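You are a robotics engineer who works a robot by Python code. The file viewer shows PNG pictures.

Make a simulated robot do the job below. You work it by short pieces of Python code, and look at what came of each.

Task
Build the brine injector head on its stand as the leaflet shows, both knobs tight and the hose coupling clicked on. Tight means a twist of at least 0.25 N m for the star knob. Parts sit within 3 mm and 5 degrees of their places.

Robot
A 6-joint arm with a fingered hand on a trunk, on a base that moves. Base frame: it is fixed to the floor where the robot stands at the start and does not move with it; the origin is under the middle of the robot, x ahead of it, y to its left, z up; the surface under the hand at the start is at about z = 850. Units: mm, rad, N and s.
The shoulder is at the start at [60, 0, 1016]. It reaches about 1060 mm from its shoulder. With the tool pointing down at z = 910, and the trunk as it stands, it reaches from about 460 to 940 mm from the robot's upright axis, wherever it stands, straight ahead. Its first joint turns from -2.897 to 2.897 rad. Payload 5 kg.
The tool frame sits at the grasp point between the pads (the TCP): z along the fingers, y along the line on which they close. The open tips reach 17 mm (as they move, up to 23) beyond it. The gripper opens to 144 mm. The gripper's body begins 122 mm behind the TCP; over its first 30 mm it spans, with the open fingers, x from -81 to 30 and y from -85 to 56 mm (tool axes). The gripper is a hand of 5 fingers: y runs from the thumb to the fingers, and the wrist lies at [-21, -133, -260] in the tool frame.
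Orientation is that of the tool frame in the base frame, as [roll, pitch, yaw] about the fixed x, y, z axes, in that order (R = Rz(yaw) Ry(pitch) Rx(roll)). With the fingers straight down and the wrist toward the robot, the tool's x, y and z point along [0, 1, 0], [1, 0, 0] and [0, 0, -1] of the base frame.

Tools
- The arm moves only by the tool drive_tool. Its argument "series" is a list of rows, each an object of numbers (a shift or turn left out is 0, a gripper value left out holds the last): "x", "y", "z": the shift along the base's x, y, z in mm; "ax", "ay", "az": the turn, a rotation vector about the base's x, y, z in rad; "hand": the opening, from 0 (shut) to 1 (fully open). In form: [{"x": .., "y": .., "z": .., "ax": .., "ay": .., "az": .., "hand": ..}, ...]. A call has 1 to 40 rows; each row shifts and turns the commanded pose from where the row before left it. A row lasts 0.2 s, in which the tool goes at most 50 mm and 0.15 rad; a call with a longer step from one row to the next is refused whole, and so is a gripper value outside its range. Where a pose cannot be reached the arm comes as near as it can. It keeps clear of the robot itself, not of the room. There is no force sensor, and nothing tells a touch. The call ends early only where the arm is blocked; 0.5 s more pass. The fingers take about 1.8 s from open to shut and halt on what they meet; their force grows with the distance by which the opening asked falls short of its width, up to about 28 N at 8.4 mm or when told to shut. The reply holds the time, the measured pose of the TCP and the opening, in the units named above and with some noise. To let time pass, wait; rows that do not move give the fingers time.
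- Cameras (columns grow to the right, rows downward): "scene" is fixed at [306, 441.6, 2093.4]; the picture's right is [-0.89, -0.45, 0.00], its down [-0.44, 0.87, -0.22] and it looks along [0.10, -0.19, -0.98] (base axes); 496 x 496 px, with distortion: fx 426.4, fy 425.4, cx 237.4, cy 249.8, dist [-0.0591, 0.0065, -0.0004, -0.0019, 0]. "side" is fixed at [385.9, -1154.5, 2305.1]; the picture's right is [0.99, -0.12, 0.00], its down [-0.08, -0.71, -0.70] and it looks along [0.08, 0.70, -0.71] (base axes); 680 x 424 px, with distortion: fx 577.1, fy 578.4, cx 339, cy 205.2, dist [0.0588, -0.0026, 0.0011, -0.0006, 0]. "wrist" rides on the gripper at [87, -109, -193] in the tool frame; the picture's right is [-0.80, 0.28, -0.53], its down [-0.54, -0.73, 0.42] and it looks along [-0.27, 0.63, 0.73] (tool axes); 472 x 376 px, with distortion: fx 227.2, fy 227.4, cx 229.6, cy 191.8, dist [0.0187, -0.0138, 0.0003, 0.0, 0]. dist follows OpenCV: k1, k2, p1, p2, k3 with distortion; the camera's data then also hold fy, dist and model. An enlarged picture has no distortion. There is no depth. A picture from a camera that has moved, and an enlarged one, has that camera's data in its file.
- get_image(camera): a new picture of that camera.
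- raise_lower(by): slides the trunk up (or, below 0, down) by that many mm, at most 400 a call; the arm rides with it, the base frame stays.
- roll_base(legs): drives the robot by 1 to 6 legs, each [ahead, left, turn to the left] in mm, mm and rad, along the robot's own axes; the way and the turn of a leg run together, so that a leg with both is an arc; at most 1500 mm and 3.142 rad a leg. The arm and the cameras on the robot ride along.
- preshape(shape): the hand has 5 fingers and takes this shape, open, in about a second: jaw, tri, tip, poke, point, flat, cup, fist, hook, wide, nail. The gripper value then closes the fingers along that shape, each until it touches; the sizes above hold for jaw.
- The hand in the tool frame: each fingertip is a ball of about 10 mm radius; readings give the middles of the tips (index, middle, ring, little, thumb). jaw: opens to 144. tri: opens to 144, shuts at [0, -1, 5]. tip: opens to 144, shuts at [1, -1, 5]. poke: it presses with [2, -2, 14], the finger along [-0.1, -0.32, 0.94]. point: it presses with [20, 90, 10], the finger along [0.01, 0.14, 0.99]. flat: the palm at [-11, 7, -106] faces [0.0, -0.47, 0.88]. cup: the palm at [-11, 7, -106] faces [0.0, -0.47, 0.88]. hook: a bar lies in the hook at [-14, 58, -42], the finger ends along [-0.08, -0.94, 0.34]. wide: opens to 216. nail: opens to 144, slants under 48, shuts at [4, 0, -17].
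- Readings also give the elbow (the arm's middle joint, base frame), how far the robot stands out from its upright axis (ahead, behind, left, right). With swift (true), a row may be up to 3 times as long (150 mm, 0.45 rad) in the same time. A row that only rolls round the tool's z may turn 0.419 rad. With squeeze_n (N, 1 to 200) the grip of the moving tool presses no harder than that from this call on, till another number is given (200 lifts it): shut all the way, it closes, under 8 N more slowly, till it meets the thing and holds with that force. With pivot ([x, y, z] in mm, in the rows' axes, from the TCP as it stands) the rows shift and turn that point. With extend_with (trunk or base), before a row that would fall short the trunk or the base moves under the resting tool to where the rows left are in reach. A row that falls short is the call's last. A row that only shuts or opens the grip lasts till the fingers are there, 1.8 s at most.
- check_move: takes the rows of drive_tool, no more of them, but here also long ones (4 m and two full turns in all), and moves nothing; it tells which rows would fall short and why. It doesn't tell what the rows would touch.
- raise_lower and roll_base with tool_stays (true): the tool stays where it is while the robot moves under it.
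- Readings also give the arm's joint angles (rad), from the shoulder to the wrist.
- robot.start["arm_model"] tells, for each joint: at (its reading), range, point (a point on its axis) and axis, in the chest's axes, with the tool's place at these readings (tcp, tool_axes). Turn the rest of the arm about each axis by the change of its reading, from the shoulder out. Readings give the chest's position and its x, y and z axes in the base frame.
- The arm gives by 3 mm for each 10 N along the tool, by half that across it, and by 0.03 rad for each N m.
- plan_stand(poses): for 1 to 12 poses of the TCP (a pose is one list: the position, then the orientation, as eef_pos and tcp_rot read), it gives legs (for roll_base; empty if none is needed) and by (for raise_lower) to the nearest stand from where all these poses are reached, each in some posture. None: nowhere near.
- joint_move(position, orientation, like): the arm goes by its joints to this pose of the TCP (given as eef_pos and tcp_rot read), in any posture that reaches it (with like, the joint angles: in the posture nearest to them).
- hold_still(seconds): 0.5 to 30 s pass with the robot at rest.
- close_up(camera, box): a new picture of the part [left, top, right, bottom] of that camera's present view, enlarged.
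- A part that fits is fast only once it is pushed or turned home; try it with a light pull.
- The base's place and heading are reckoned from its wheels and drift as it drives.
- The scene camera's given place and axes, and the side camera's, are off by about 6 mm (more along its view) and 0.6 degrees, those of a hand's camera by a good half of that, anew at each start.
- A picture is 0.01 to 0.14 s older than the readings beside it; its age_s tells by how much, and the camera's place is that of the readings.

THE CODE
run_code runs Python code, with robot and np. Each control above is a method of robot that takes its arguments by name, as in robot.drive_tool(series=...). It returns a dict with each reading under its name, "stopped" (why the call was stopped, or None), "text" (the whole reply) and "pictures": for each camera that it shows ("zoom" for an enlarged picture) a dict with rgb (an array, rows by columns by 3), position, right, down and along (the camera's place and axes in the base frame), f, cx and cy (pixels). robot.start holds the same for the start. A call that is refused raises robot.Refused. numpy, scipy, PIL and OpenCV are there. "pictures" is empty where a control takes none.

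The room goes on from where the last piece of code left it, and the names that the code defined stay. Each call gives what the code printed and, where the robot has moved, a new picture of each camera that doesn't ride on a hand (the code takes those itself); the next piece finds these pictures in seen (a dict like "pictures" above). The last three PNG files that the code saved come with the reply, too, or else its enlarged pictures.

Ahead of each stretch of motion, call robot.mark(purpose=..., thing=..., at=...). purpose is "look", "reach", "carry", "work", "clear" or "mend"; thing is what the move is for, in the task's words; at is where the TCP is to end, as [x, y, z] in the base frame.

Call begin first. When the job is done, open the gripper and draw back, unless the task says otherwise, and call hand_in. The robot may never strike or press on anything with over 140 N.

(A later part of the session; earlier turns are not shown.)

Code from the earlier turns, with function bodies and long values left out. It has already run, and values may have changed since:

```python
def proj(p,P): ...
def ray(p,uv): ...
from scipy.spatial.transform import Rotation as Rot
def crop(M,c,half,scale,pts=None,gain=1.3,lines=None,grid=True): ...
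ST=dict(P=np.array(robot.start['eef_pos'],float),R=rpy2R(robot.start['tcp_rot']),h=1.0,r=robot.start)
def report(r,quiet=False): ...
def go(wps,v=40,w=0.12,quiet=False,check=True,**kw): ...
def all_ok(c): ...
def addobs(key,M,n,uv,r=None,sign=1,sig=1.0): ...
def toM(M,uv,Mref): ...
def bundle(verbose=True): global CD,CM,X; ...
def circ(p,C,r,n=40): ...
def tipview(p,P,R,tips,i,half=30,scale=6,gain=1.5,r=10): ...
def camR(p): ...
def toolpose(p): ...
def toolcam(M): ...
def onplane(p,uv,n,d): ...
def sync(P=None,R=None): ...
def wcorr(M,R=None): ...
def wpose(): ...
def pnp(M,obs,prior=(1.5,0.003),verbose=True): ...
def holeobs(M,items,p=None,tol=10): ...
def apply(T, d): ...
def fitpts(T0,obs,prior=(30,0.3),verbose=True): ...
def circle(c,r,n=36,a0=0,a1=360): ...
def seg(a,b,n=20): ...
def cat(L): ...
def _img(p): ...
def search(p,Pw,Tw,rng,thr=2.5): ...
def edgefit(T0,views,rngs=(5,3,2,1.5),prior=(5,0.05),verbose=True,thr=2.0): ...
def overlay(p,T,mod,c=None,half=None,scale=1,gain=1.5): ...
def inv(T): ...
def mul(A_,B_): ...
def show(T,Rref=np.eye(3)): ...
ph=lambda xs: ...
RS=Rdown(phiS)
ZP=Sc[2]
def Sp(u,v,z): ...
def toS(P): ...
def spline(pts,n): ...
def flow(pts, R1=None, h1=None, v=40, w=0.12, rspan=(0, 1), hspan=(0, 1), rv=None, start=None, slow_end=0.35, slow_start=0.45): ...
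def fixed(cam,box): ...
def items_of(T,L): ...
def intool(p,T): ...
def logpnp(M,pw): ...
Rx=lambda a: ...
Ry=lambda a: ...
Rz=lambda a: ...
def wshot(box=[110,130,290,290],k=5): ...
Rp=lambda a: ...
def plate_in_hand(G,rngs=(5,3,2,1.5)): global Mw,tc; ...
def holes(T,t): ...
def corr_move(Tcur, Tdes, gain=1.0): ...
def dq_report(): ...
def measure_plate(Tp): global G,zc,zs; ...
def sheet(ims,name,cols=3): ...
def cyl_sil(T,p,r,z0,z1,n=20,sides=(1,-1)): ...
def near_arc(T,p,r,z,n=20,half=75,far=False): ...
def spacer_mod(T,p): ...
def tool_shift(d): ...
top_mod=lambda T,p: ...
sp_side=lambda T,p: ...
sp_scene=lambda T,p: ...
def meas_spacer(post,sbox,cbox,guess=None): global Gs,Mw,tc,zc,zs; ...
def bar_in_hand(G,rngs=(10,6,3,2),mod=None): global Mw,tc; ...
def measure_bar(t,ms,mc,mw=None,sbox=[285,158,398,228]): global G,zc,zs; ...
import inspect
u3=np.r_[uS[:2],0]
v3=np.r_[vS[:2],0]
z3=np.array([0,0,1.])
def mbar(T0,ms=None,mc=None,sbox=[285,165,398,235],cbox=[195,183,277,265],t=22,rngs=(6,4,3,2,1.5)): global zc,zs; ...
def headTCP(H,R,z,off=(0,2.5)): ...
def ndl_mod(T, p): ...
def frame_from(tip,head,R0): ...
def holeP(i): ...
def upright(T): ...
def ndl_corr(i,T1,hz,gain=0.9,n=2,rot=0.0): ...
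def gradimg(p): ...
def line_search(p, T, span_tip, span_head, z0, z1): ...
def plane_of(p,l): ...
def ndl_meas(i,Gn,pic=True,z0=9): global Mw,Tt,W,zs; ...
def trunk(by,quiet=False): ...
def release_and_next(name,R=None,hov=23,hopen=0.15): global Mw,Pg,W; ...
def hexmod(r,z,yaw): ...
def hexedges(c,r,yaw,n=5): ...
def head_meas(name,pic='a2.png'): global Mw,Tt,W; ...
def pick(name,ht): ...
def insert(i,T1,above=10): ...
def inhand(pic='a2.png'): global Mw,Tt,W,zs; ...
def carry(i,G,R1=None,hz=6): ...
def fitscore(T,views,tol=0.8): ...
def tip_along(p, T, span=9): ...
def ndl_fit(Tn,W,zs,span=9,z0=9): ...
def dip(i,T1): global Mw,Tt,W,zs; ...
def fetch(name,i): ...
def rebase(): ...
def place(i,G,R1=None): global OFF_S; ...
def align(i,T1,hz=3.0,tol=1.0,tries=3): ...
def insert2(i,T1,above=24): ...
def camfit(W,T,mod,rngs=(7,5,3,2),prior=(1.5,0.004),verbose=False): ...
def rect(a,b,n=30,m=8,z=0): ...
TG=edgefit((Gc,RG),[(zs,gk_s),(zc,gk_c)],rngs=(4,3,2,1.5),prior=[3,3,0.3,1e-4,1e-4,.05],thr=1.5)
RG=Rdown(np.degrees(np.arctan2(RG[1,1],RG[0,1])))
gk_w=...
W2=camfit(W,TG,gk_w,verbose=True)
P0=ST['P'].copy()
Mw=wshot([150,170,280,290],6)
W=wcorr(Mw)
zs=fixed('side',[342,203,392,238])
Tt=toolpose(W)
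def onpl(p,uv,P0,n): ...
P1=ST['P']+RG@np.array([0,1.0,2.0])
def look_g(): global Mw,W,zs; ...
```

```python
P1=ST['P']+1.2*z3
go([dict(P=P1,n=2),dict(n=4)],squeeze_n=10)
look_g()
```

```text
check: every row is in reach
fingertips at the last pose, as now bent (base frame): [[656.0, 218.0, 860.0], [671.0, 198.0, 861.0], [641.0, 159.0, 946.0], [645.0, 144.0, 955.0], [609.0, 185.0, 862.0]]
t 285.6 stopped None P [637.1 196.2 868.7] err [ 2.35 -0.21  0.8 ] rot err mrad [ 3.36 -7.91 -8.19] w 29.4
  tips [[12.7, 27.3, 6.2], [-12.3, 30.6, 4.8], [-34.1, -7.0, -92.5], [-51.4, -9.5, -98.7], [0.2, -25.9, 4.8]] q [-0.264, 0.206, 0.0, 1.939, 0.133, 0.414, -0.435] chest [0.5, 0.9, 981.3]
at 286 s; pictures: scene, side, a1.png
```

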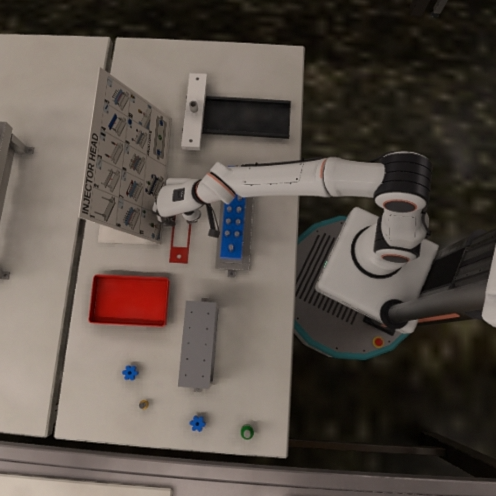

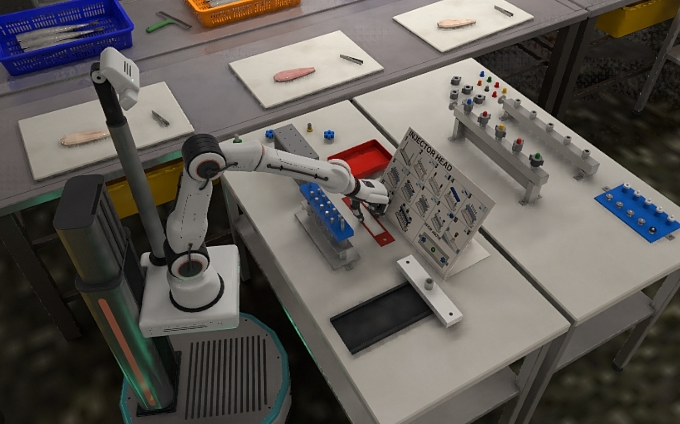

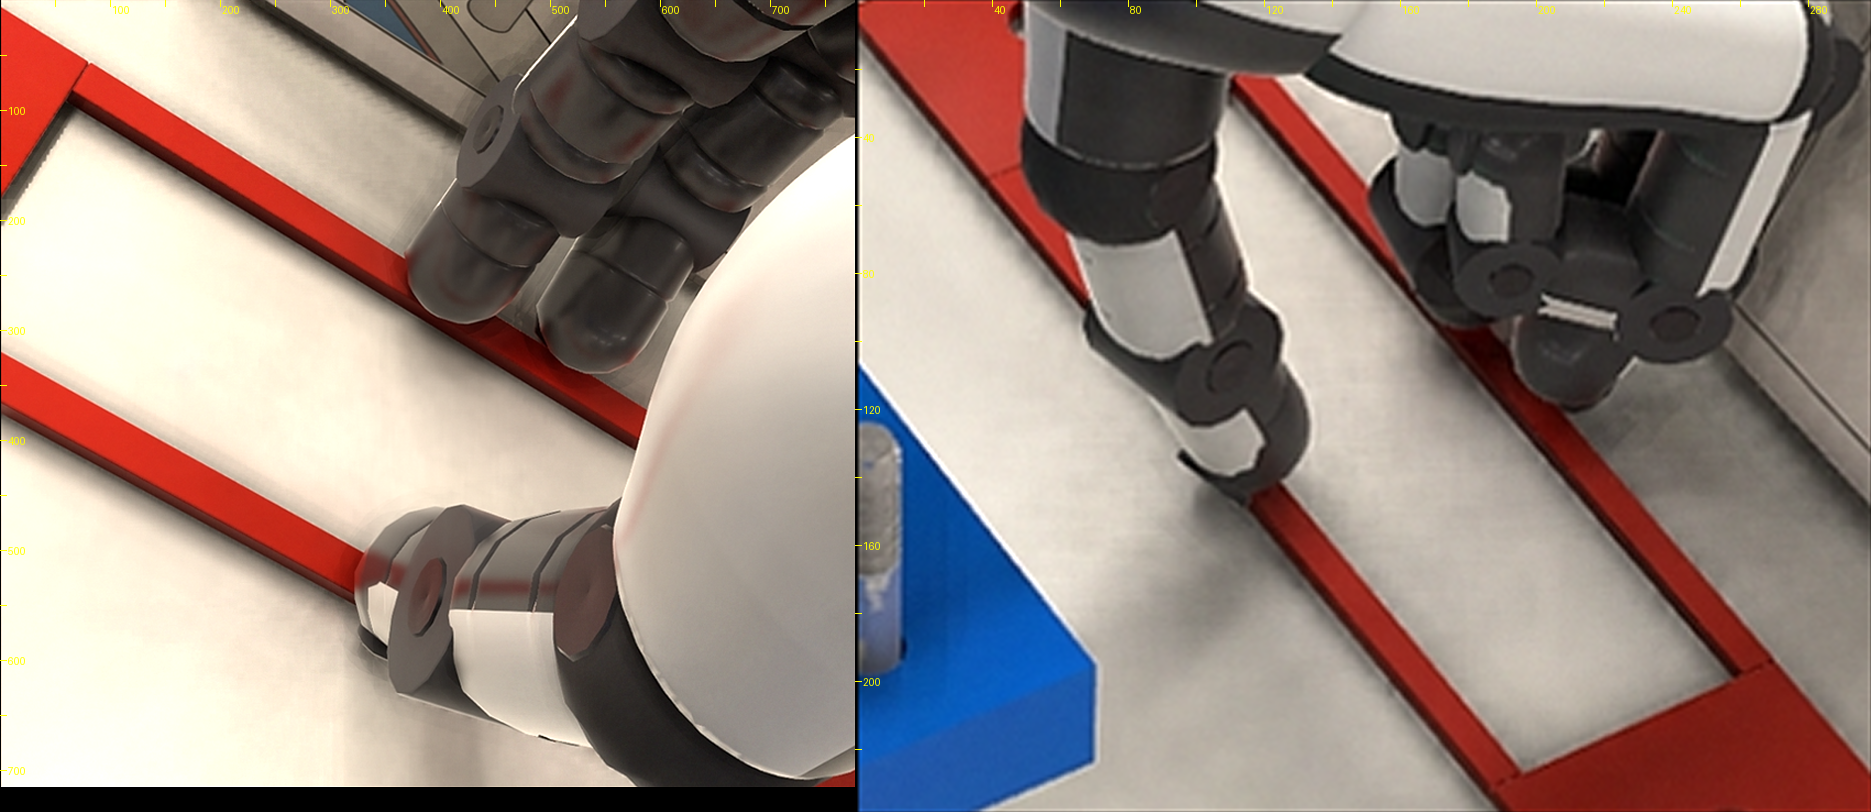

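```python
robot.mark(purpose='carry',thing='gasket',at=list(Sp(0,0,1008)))
P0=ST['P'].copy()
go([dict(P=P0+1.5*z3,n=1),dict(P=P0+4*z3,n=1),dict(P=P0+13*z3,n=2)])
look_g()
```

```text
check: every row is in reach
fingertips at the last pose, as now bent (base frame): [[656.0, 218.0, 873.0], [669.0, 197.0, 875.0], [642.0, 161.0, 972.0], [648.0, 145.0, 979.0], [612.0, 186.0, 875.0]]
t 286.8 stopped None P [635.4 197.3 879.3] err [ 0.65  0.89 -1.6 ] rot err mrad [-1.02  2.38  0.81] w 28.8
  tips [[12.7, 25.2, 6.8], [-12.3, 30.6, 4.8], [-35.3, -6.8, -93.9], [-52.2, -7.9, -99.5], [-1.9, -26.3, 4.7]] q [-0.262, 0.192, 0.0, 1.927, 0.11, 0.452, -0.436] chest [0.6, 0.9, 981.3]
at 287 s; pictures: scene, side, a1.png
```

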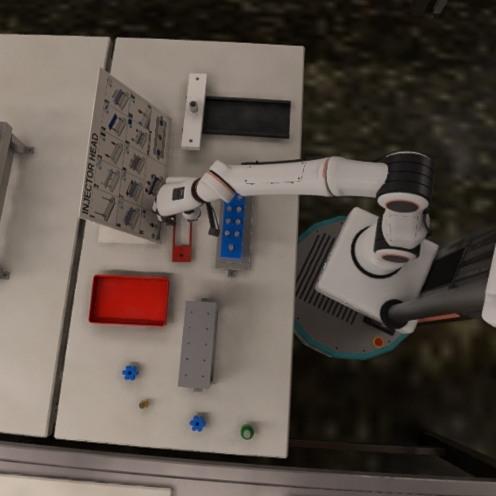

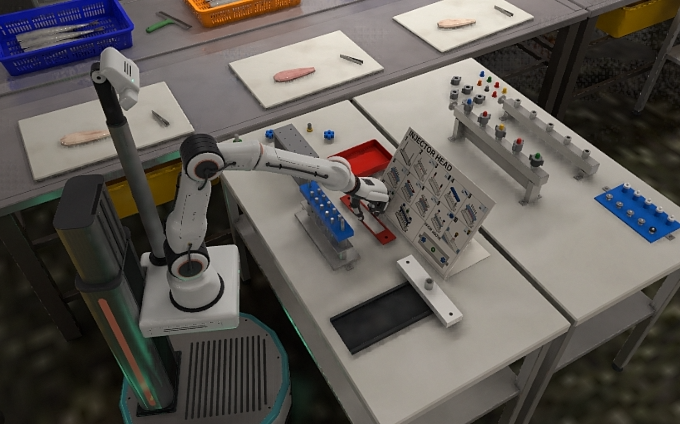

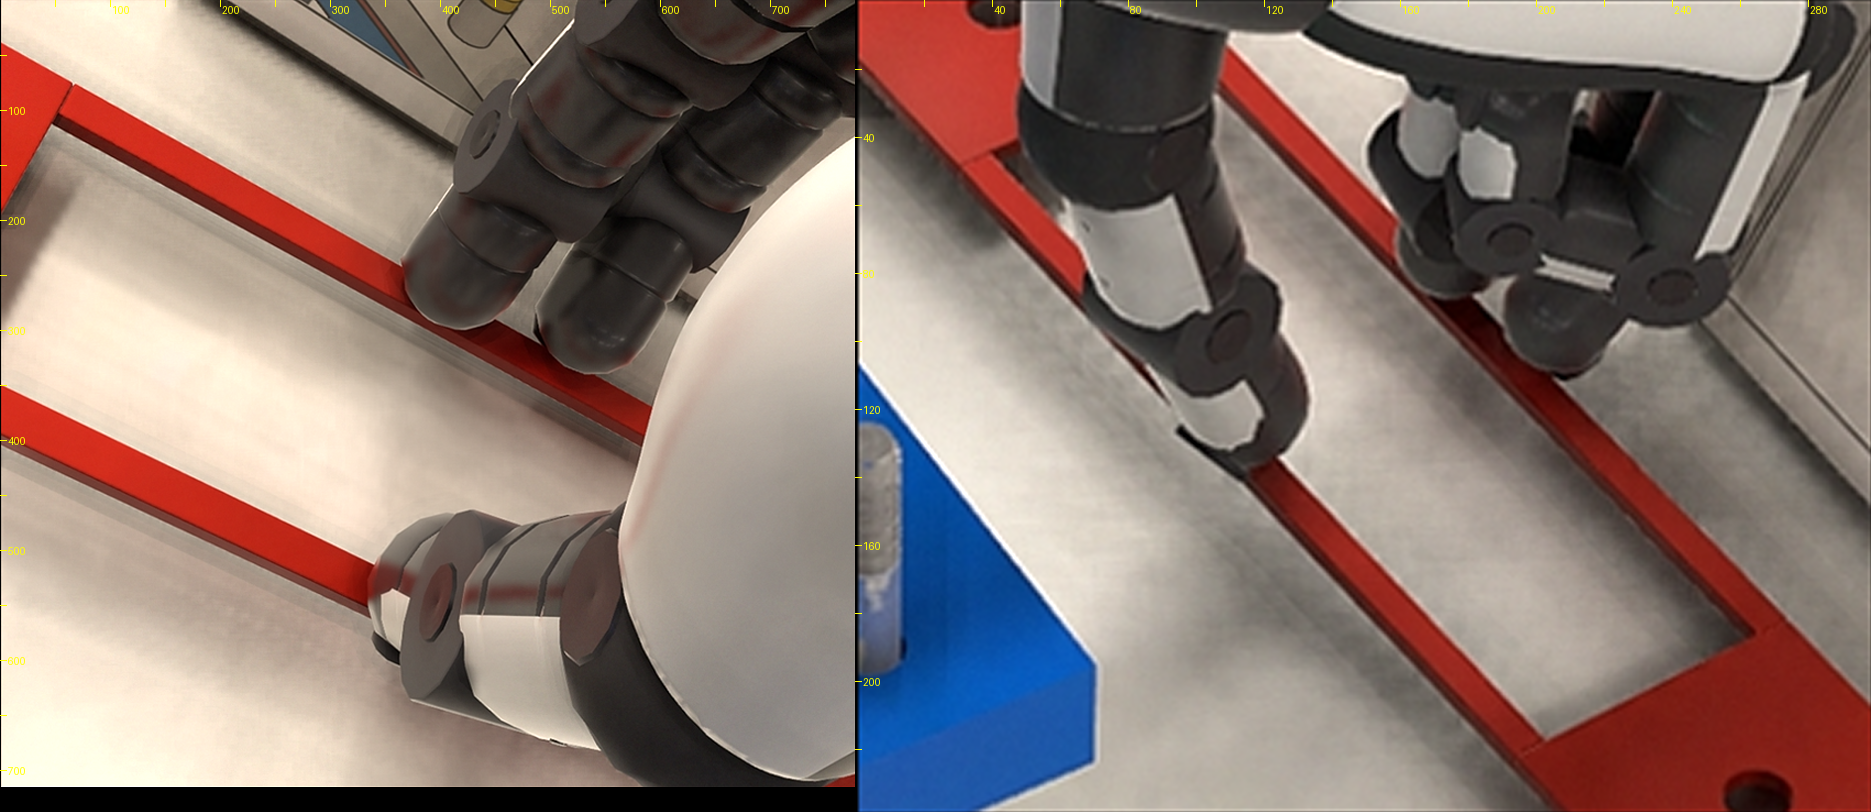

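```python
def side_at(P,half=(56,35)):
    ref=robot.get_image(camera='side')['pictures']['side'];c=proj(ref,P)[0]
    return fixed('side',[int(c[0]-half[0]),int(c[1]-half[1]),int(c[0]+half[0]),int(c[1]+half[1])])
def scene_at(P,half=(41,41)):
    ref=robot.get_image(camera='scene')['pictures']['scene'];c=proj(ref,P)[0]
    return fixed('scene',[int(c[0]-half[0]),int(c[1]-half[1]),int(c[0]+half[0]),int(c[1]+half[1])])
zs=side_at(ST['P']-[0,0,12],(45,40));zc=scene_at(ST['P']+60*u3-[0,0,12])
Mw=wshot([80,120,260,320],4);W=wcorr(Mw)
T0=(TG[0]+[0,0,11],Rot.from_rotvec([0,0,np.radians(4)]).as_matrix()@RG)
gk_s=cat([seg((-130,28,0),(-25,28,0),30),seg((-80.5,-21.7,0),(-15,-21.7,0),20),seg((-80.5,-21.7,0),(-80.5,21.7,0),10),circle((-110,0,0),5.65,24),seg((130,-28,0),(130,0,0),8)])
gk_c=cat([seg((50,28,0),(130,28,0),30),seg((50,-28,0),(130,-28,0),30),seg((80.5,-21.7,0),(80.5,21.7,0),10),circle((110,0,0),5.65,24)])
sheet([overlay(zs,T0,gk_s,scale=2),overlay(zc,T0,gk_c,scale=2),overlay(W,T0,gk_w,scale=1)],'a1.png')
```

```text
at 287 s; pictures: a1.png
```

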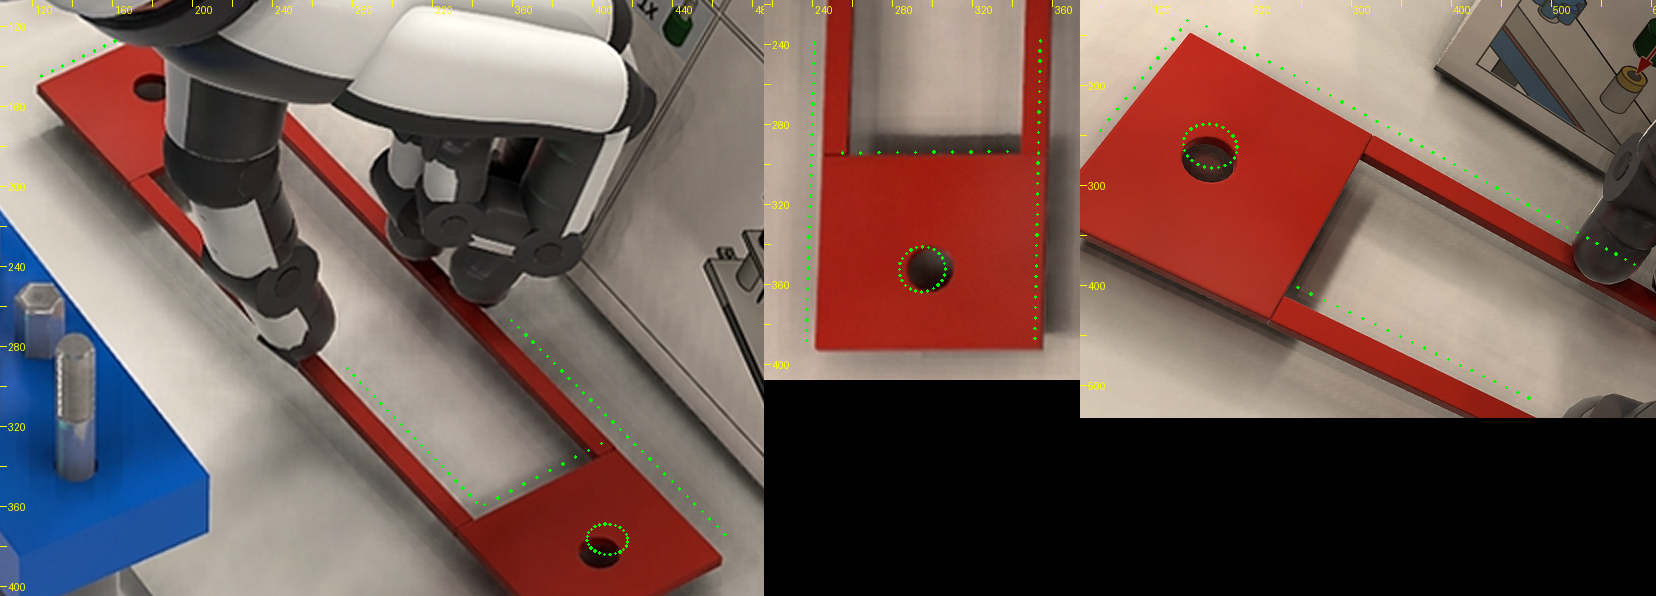

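```python
T0=(T0[0]+[-1.5,-0.7,-3.8],T0[1])
Tg=edgefit(T0,[(zs,gk_s),(zc,gk_c)],rngs=(4,3,2,1.5),prior=(3,0.04),thr=1.5);print(show(Tg,RG))
Tt=toolpose(W);GG=mul(inv(Tt),Tg);print(show(GG))
sheet([overlay(zs,Tg,gk_s,scale=2),overlay(zc,Tg,gk_c,scale=2),overlay(W,Tg,gk_w,scale=1)],'a1.png')
```

```text
edgefit n [(92, 92), (94, 94)] med 0.19 d [-0.41 -0.85  0.94 -9.58 23.7  -7.15] sd [0.06 0.12 0.16 1.95 2.76 0.73]
P [632.7  194.89 865.44] rot(deg) [ 1.46  0.08 -3.59]
P [ 0.36 -1.66 14.19] rot(deg) [ 1.39  0.2  -3.67]
at 287 s; pictures: a1.png
```

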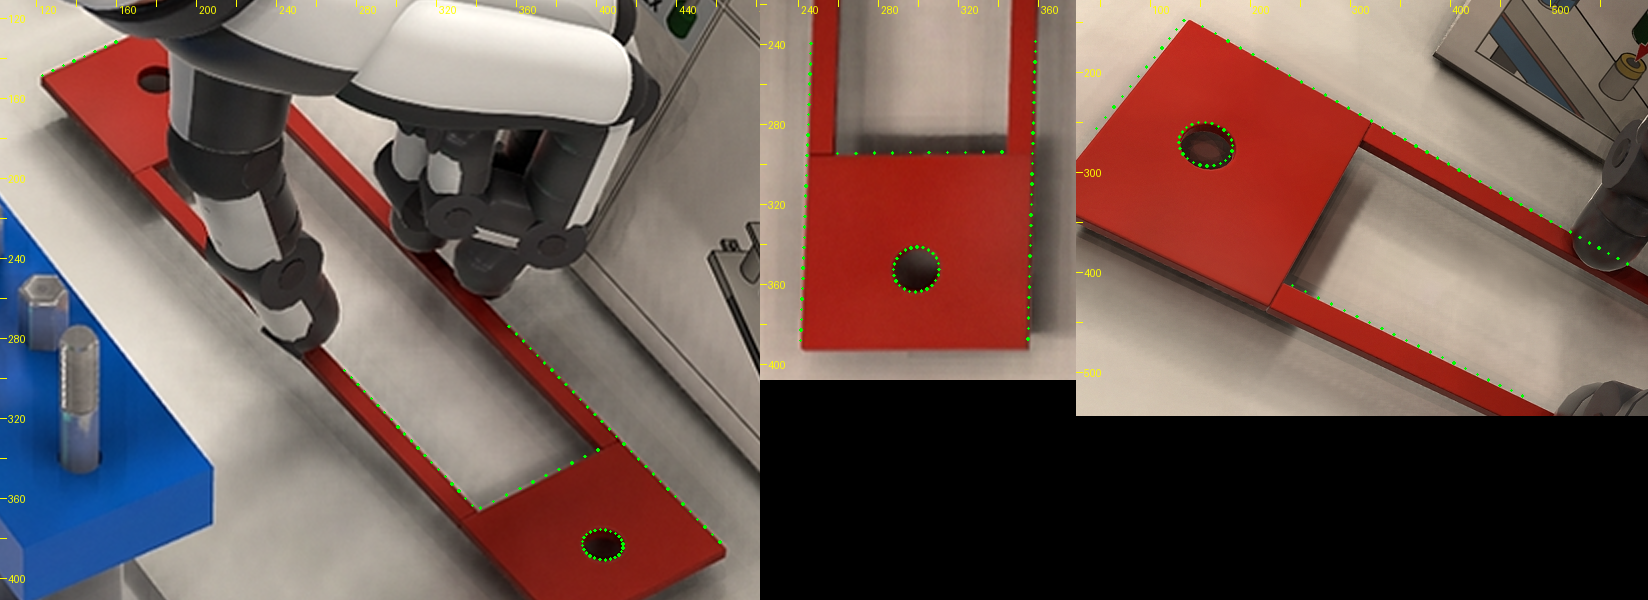

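```python
Tdes=lambda z:(Sp(0.25,0.2,z),RS)
P1,R1=corr_move(Tg,Tdes(ZP+3+6));P1=P1-np.array([0.5,-0.3,-0.3])*0
P0=ST['P'].copy();dz=P1[2]-(ZP+9)
w=flow([P0+[0,0,50]-2*v3,Sp(0,148,1000+dz),Sp(0,105,1052+dz),Sp(0,40,1068+dz),P1+[0,0,13]+4*v3,P1],R1,v=36,rspan=(0.1,0.75))
go(w)
def meas_part(G,ms,mc,mw,t=3,thr=1.5):
    global zs,zc,W,Mw,Tt
    Mw=wshot([80,120,260,320],4);W=wcorr(Mw);Tt=toolpose(W)
    G1=edgefit(G,[(intool(W,Tt),mw)],rngs=(6,4,3,2),prior=(1.5,0.02),thr=1.0,verbose=False);print('in hand',show(G1))
    T0=mul(Tt,G1)
    zs=side_at(T0[0],(45,42));zc=scene_at(T0[0]+70*u3,(30,41))
    best=None
    for d0 in ([0,0,0],[0,0,1.5],[0,0,-1.5],[1.2,0,0],[-1.2,0,0],[0,1.2,0],[0,-1.2,0]):
        T=edgefit((T0[0]+np.array(d0,float),T0[1]),[(zs,ms),(zc,mc)],rngs=(4,3,2,1.5),prior=(2,0.02),thr=thr,verbose=False)
        sc=np.mean([s.mean() for s in fitscore(T,[(zs,ms),(zc,mc)],0.6)])
        if best is None or sc>best[0]: best=(sc,T)
    T=best[1];print('score',round(best[0],2),show(T,RS),'vs wrist',(T[0]-T0[0]).round(1));
    for x in (110,-110): print(' hole',x,(toS(T[0]+T[1]@np.array([x,0,t]))-[x+0.25,0.2,ZP]).round(2))
    sheet([overlay(zs,T,ms,scale=2),overlay(zc,T,mc,scale=2),overlay(intool(W,Tt),G1,mw,scale=0.9)],'a1.png')
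    return T,G1
Tg,GG=meas_part(GG,gk_s,gk_c,gk_w)
```

```text
check: every row is in reach
fingertips at the last pose, as now bent (base frame): [[509.0, 156.0, 1054.0], [523.0, 134.0, 1056.0], [493.0, 99.0, 1153.0], [497.0, 83.0, 1160.0], [466.0, 125.0, 1054.0]]
t 289.7 stopped None P [ 490.2  133.8 1060.9] err [ 1.95 -2.17 -0.55] rot err mrad [-2.91  4.25 -1.89] w 26.6
  tips [[12.7, 25.2, 6.8], [-12.0, 26.9, 3.7], [-35.8, -5.9, -91.5], [-52.7, -7.4, -100.3], [-2.1, -23.0, 3.9]] q [-0.222, -0.394, 0.0, 2.068, -0.155, 0.939, -0.403] chest [0.4, -0.2, 981.2]
in hand P [ 0.37 -2.84 13.96] rot(deg) [ 0.46  0.29 -3.28]
score 0.16 P [ 487.36  134.61 1047.03] rot(deg) [ 0.18 -0.56  0.61] vs wrist [ 0.7 -0.1 -0.7]
 hole 110 [-0.48  1.93  6.03]
 hole -110 [-0.46 -0.4   8.17]
at 290 s; pictures: scene, side, a1.png
```

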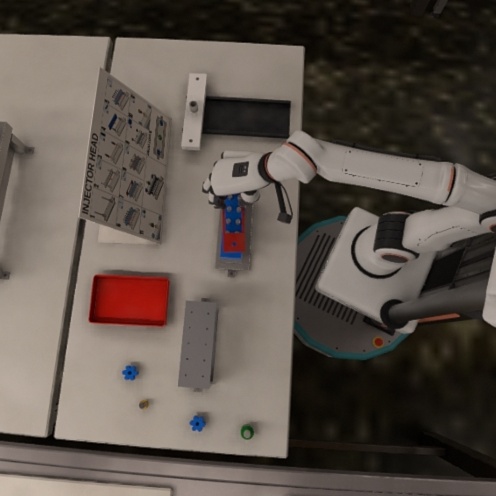

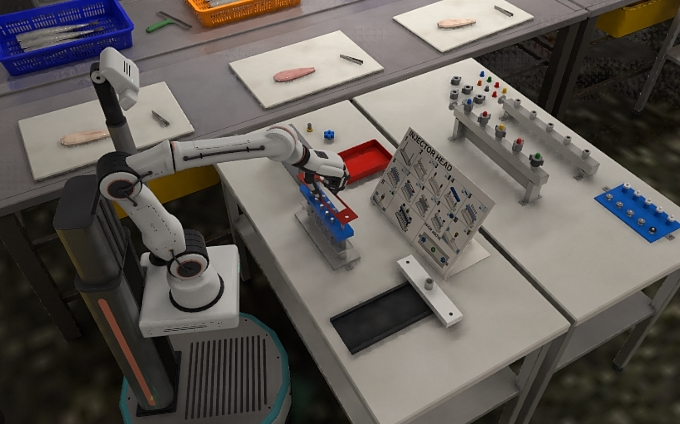

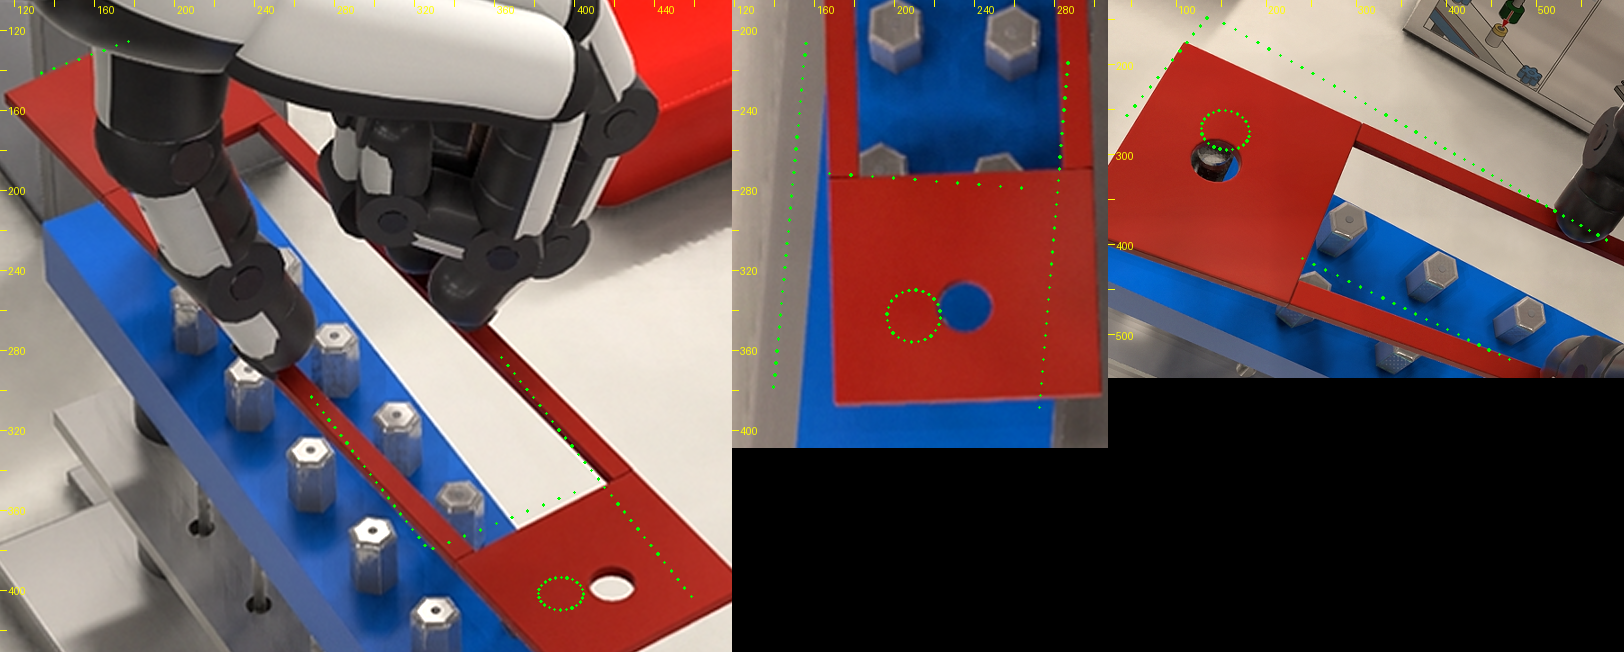

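```python
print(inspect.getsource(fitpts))
Tg=fitpts(Tg,[(zs,(-110,0,0),(418.5,397)),(zc,(110,0,0),(235,338)),(zc,(130,28,0),(170,387)),(zc,(130,-28,0),(303,382)),(zs,(130,-28,0),(115.5,152.5)),(zs,(-80.5,21.7,0),(416,345)),(W,(110,0,0),(143.5,306)),(W,(130,28,0),(110,175))])
Tg=edgefit(Tg,[(zs,gk_s),(zc,gk_c)],rngs=(3,2,1.5),prior=(2,0.02),thr=1.5);print(show(Tg,RS));GG=mul(inv(Tt),Tg);print(show(GG))
sheet([overlay(zs,Tg,gk_s,scale=2),overlay(zc,Tg,gk_c,scale=2),overlay(W,Tg,gk_w,scale=0.9)],'a1.png')
Wb=wshot([170,180,260,280],6)
sheet([crop(zs,(300,255),(85,55),6,gain=1.8),crop(Wb,np.array(Wb['rgb'].shape[1::-1])/2,np.array(Wb['rgb'].shape[1::-1])/2,1.4,gain=2.2)],'a2.png')
```

```text
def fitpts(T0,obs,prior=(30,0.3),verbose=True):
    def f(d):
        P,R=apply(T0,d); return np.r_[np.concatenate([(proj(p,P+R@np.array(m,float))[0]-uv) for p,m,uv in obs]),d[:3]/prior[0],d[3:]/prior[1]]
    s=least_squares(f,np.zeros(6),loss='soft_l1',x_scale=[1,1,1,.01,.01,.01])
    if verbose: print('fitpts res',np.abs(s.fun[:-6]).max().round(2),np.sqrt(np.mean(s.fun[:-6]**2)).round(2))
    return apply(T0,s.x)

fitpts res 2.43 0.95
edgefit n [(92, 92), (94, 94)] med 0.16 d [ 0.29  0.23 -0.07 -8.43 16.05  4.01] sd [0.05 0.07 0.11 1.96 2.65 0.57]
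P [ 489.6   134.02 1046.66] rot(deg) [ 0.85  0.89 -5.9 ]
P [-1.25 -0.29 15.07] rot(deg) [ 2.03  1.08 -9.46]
at 290 s; pictures: a1.png, a2.png
```

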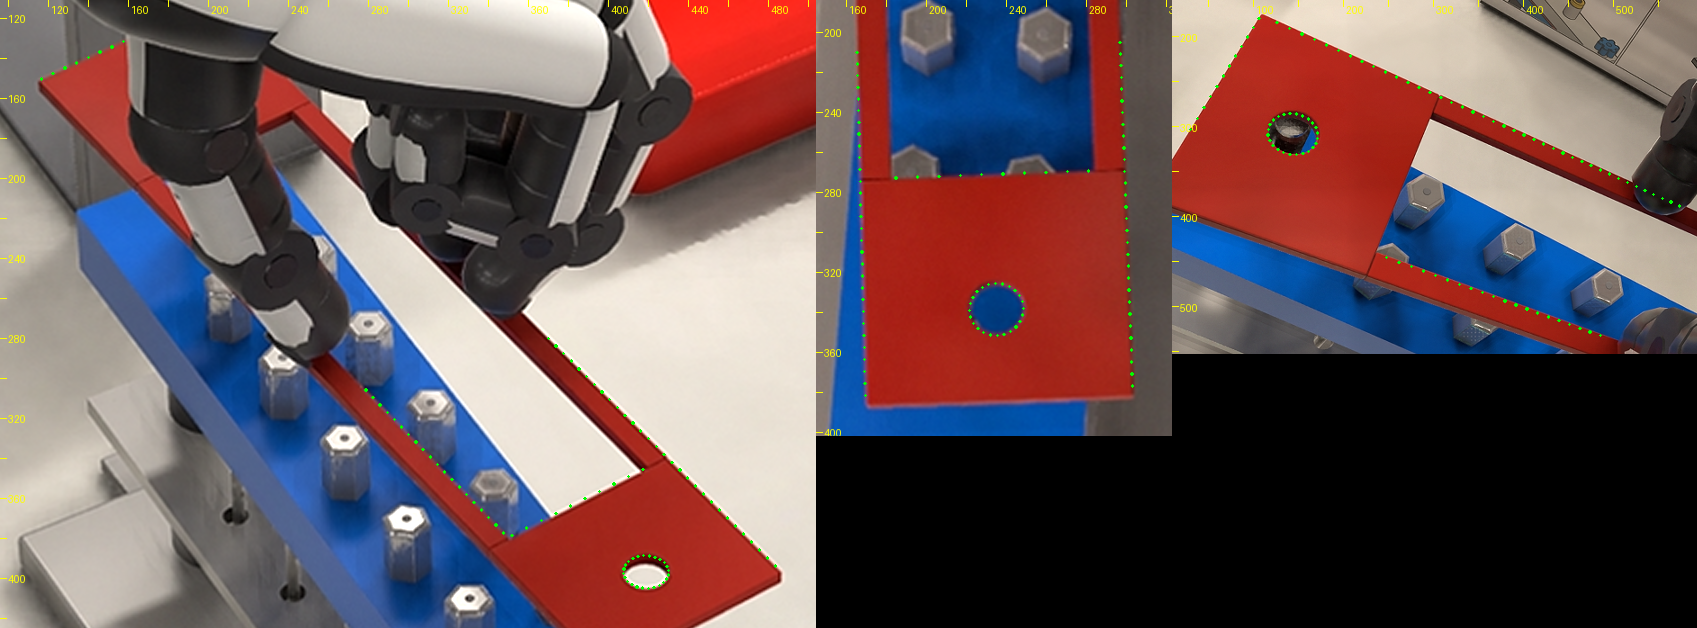

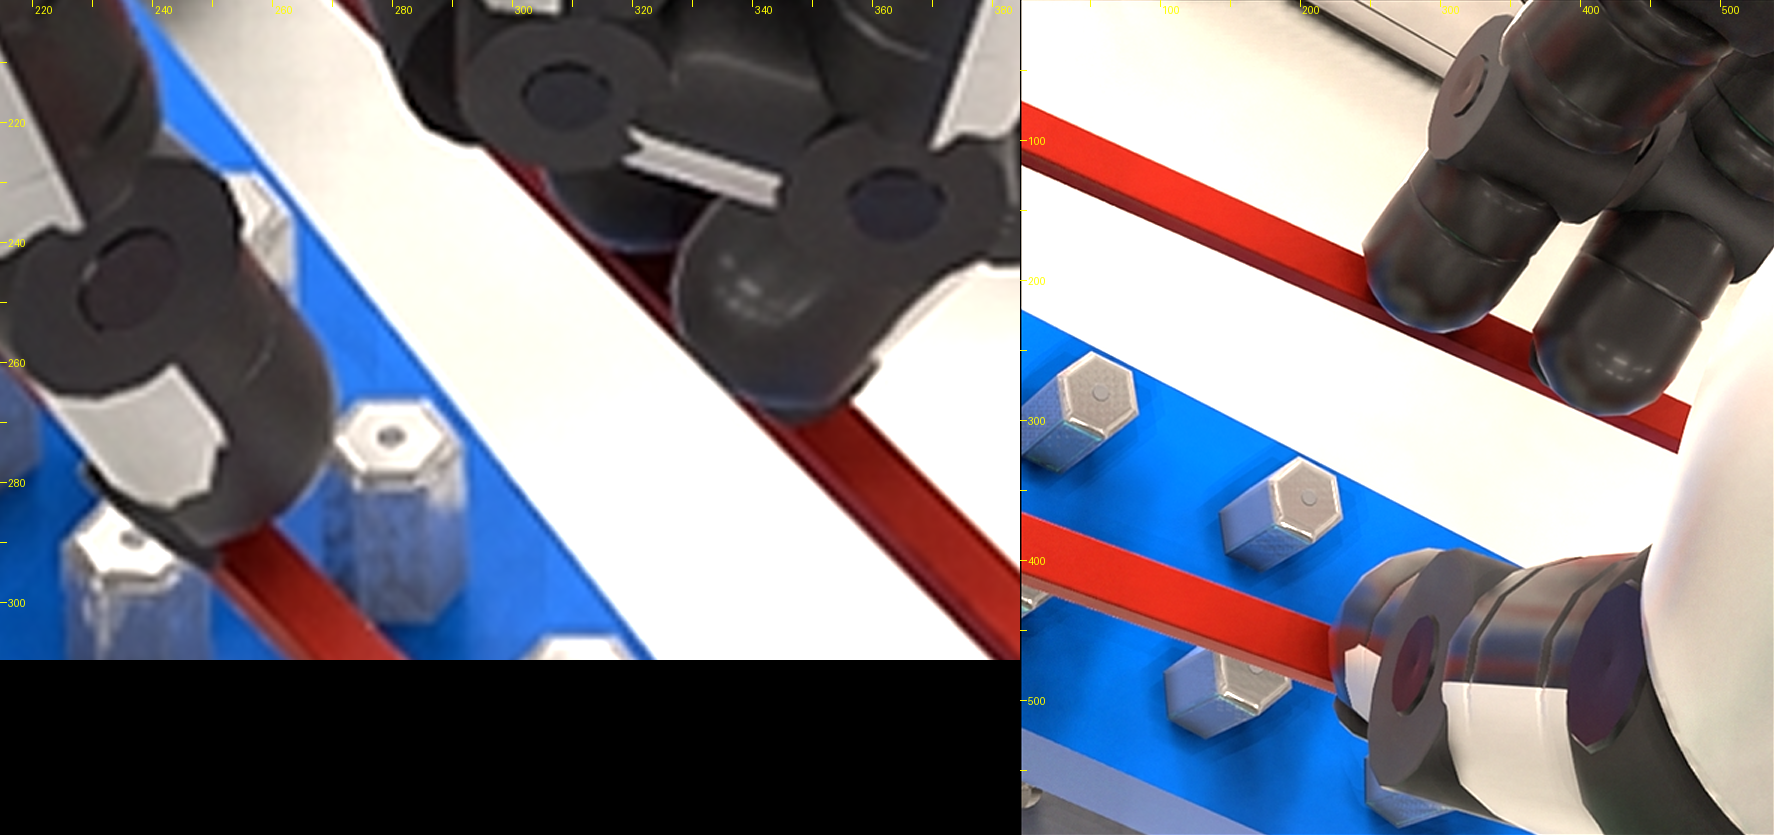

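```python
P1,R1=corr_move(Tg,Tdes(ZP+3+4.5),0.97)
go([dict(P=P1,R=R1,n=3)])
Tg,GG=meas_part(GG,gk_s,gk_c,gk_w)
```

```text
check: every row is in reach
fingertips at the last pose, as now bent (base frame): [[508.0, 155.0, 1052.0], [516.0, 131.0, 1055.0], [485.0, 100.0, 1150.0], [487.0, 84.0, 1158.0], [465.0, 129.0, 1053.0]]
t 290.8 stopped None P [ 487.5  135.8 1057.7] err [ 2.36 -1.1  -1.55] rot err mrad [ 0.88  0.21 -4.8 ] w 26.6
  tips [[12.7, 25.2, 6.8], [-12.0, 26.9, 3.7], [-35.8, -5.9, -91.5], [-52.7, -7.4, -100.3], [-0.9, -24.4, 3.9]] q [-0.286, -0.422, 0.0, 2.105, -0.304, 0.902, -0.154] chest [0.4, -0.2, 981.2]
in hand P [-1.11  0.18 14.45] rot(deg) [ 1.96  1.14 -9.62]
score 0.87 P [ 487.28  135.51 1043.63] rot(deg) [-0.05  0.02  0.12] vs wrist [-0.3  0.  -0.9]
 hole 110 [0.42 1.29 3.74]
 hole -110 [0.42 0.83 3.67]
at 291 s; pictures: scene, side, a1.png
```

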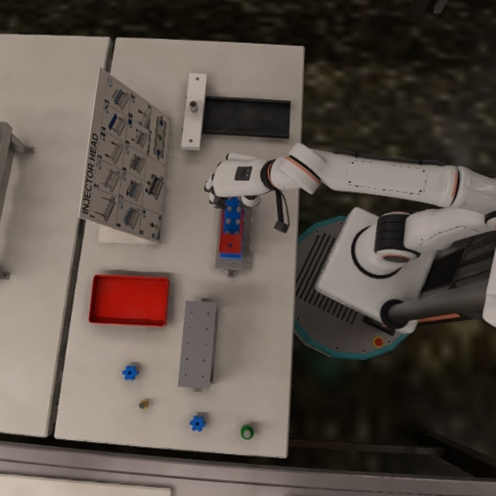

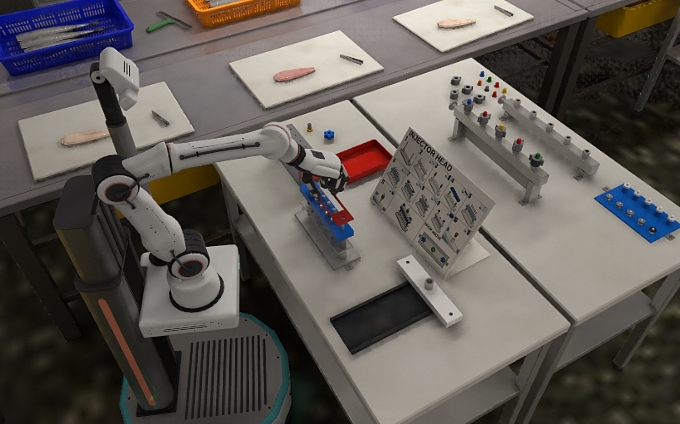

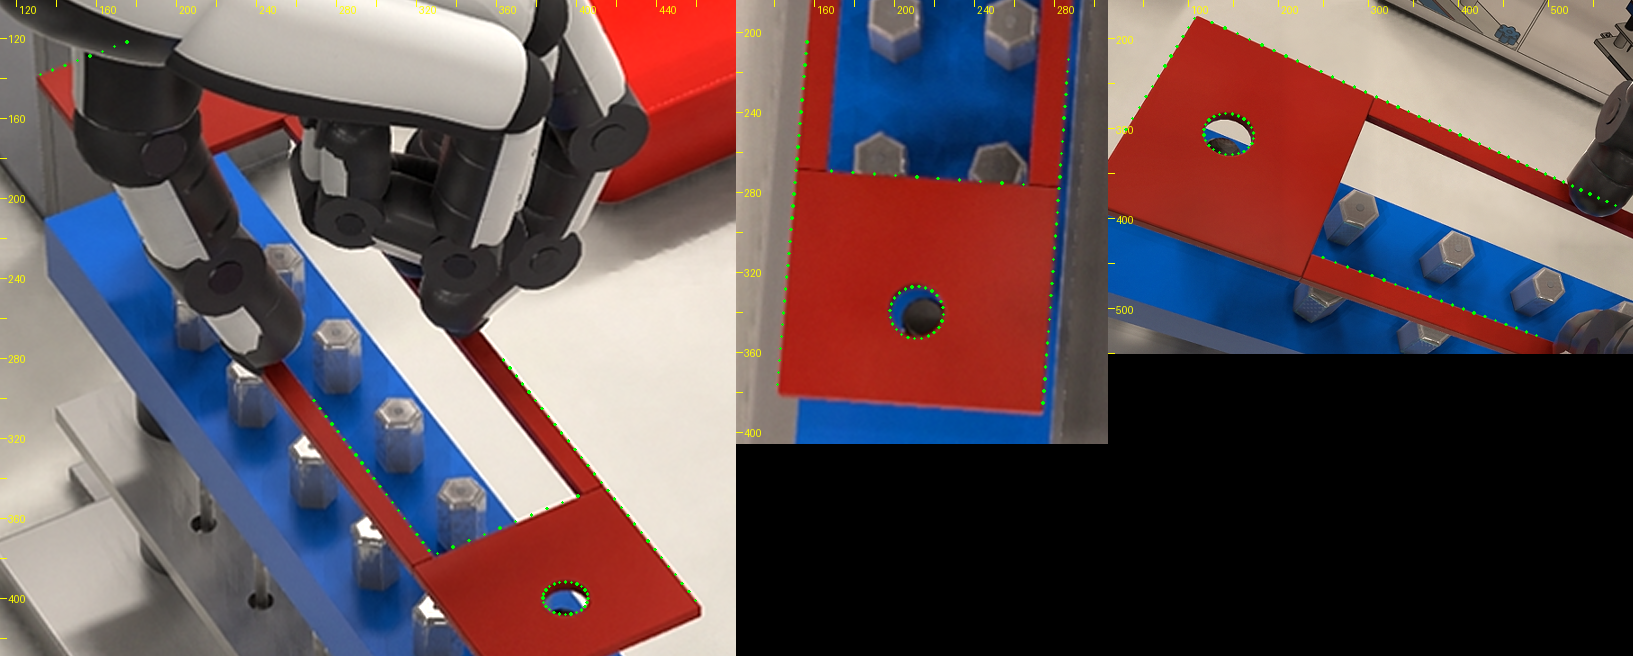

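```python
def errs(T,t): return np.array([toS(T[0]+T[1]@np.array([x,0,t]))-[x+0.25,0.2,ZP] for x in (110,-110)])
e=errs(Tg,3).mean(0)
go([dict(P=ST['P']-0.8*(e[0]*u3+e[1]*v3)-1.5*z3,n=2)],quiet=True)
Tg,GG=meas_part(GG,gk_s,gk_c,gk_w)
E=errs(Tg,3)
if np.hypot(E[:,0],E[:,1]).max()<1.05:
    trunk(-(E[:,2].mean()+7),True);Tg,GG=meas_part(GG,gk_s,gk_c,gk_w)
```

```text
in hand P [-1.08  0.21 14.53] rot(deg) [ 1.9   1.12 -9.6 ]
score 0.89 P [ 486.72  135.29 1042.09] rot(deg) [ 0.16 -0.06  0.02] vs wrist [ 0.6  0.1 -0.8]
 hole 110 [0.43 0.49 2.04]
 hole -110 [0.43 0.4  2.29]
in hand P [-0.96  0.24 14.57] rot(deg) [ 1.69 -0.07 -9.51]
score 0.84 P [ 486.71  135.26 1032.69] rot(deg) [-0.09 -0.95 -0.03] vs wrist [-1.5  0.  -1. ]
 hole 110 [ 0.34  0.39 -9.06]
 hole -110 [ 0.37  0.49 -5.41]
at 292 s; pictures: scene, side, a1.png
```

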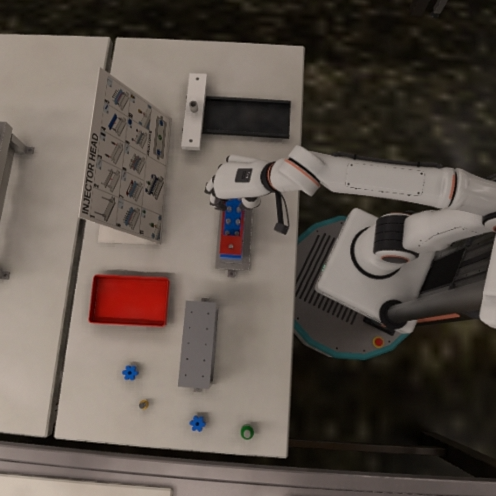

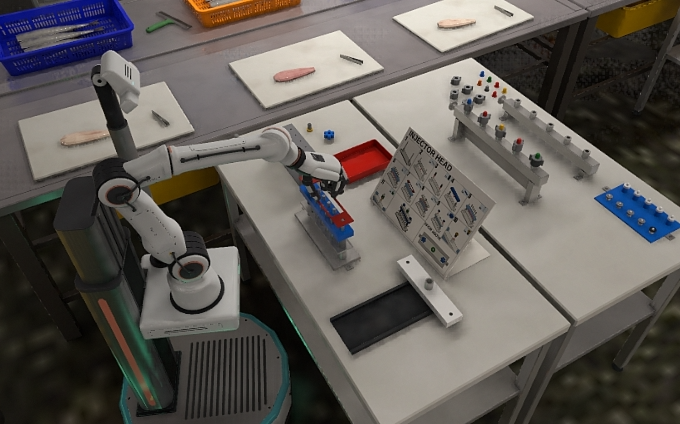

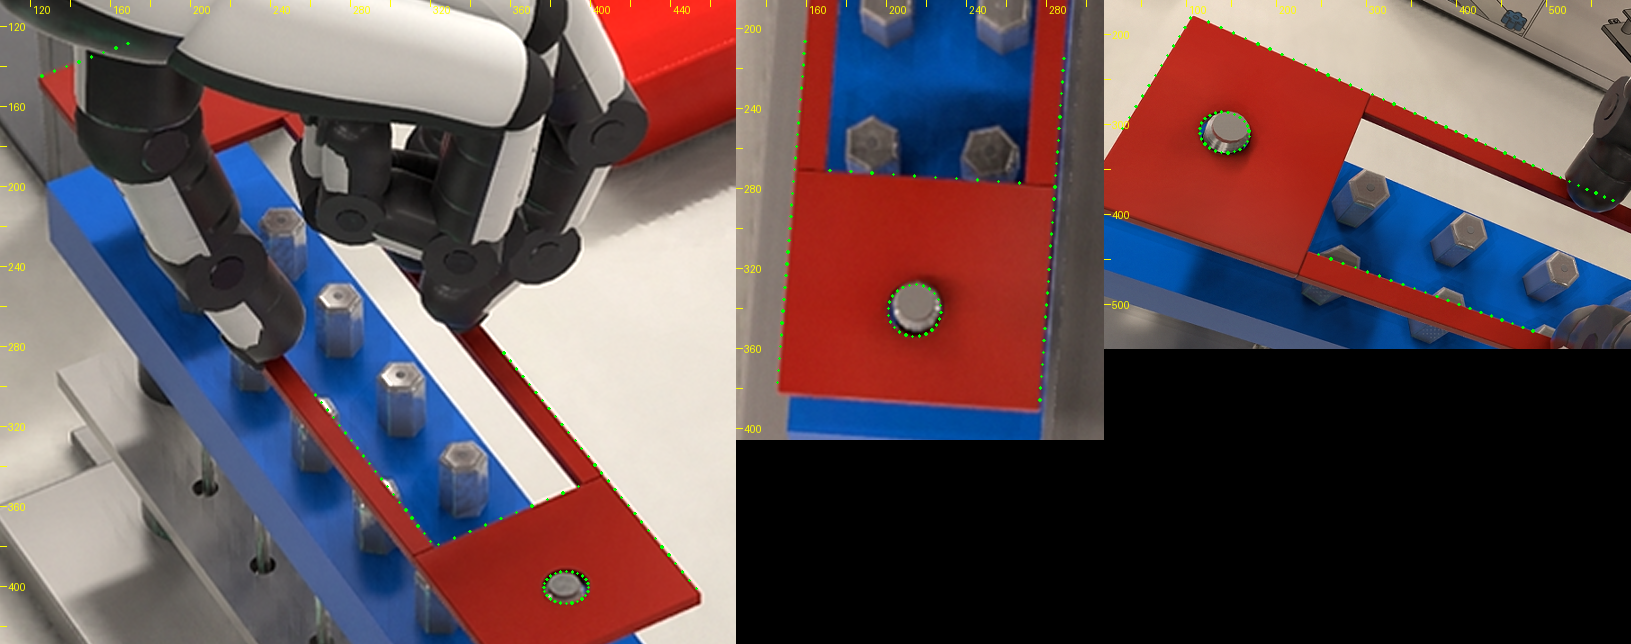

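```python
E=errs(Tg,3);e=E.mean(0)
go([dict(P=ST['P']-0.9*(e[0]*u3+e[1]*v3)-9*z3,n=2)],quiet=True)
Tg,GG=meas_part(GG,gk_s,gk_c,gk_w)
E=errs(Tg,3)
if np.hypot(E[:,0],E[:,1]).max()<0.6:
    trunk(-(E[:,2].mean()+30),True);Tg,GG=meas_part(GG,gk_s,gk_c,gk_w)
```

```text
in hand P [-1.07  0.19 14.35] rot(deg) [ 1.89  0.1  -9.66]
score 0.78 P [ 487.02  134.2  1024.88] rot(deg) [ 0.05 -1.04 -0.03] vs wrist [ 0.8 -0.9 -1.1]
 hole 110 [ -0.76   0.24 -17.05]
 hole -110 [ -0.72   0.36 -13.05]
at 293 s; pictures: scene, side, a1.png
```

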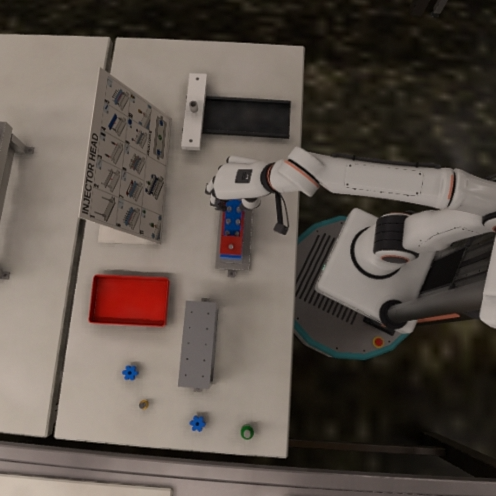

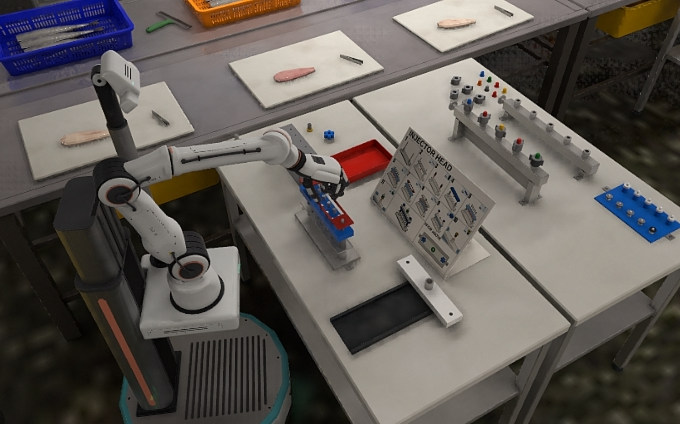

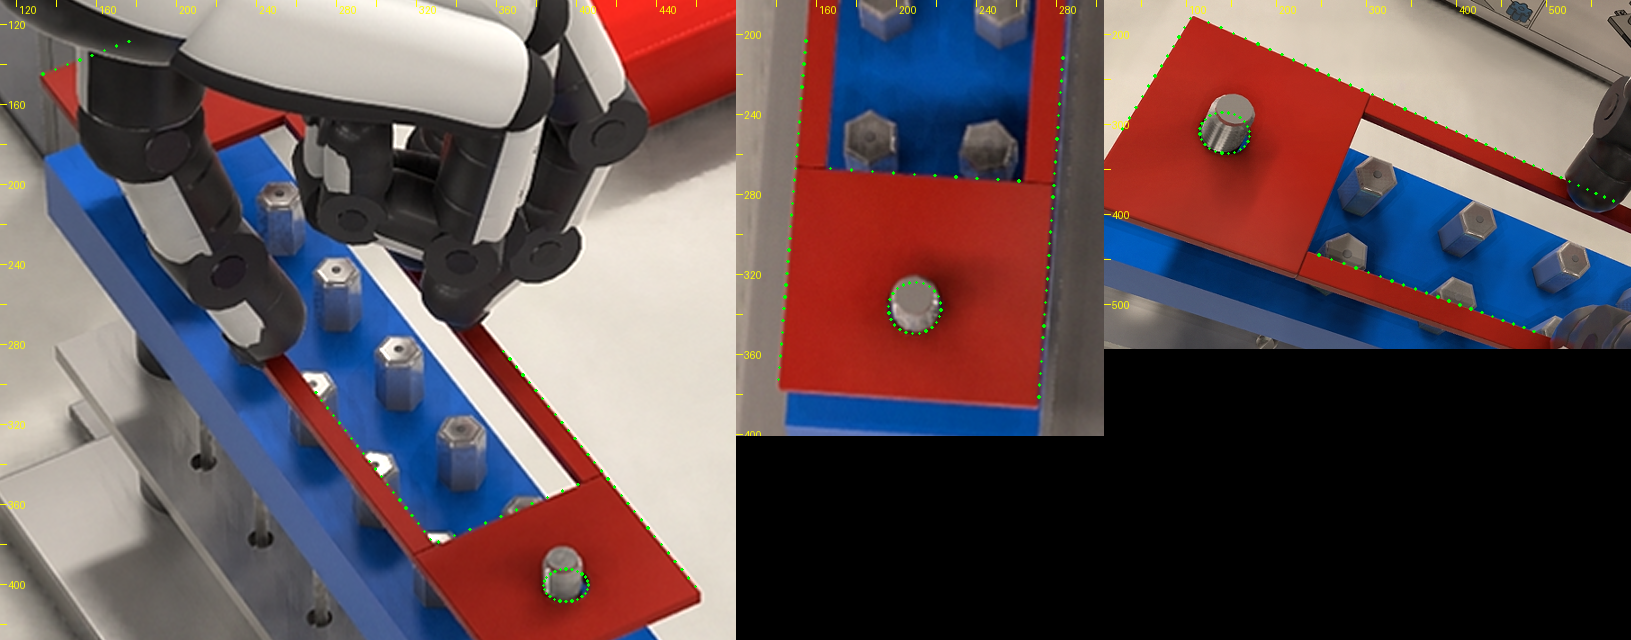

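```python
E=errs(Tg,3);e=E.mean(0)
go([dict(P=ST['P']-0.7*(e[0]*u3+e[1]*v3)-3*z3,n=2)],quiet=True)
Tg,GG=meas_part(GG,gk_s,gk_c,gk_w)
E=errs(Tg,3)
if np.hypot(E[:,0],E[:,1]).max()<0.65:
    trunk(-(E[:,2].mean()+30),True);Tg,GG=meas_part(GG,gk_s,gk_c,gk_w)
```

```text
in hand P [-1.01  0.66 15.38] rot(deg) [ 1.19 -0.2  -9.62]
score 0.75 P [ 485.69  135.47 1022.33] rot(deg) [-0.05 -1.38  0.06] vs wrist [ 0.5 -0.4  0.5]
 hole 110 [  0.9   -0.31 -20.24]
 hole -110 [  0.96  -0.54 -14.95]
at 294 s; pictures: scene, side, a1.png
```

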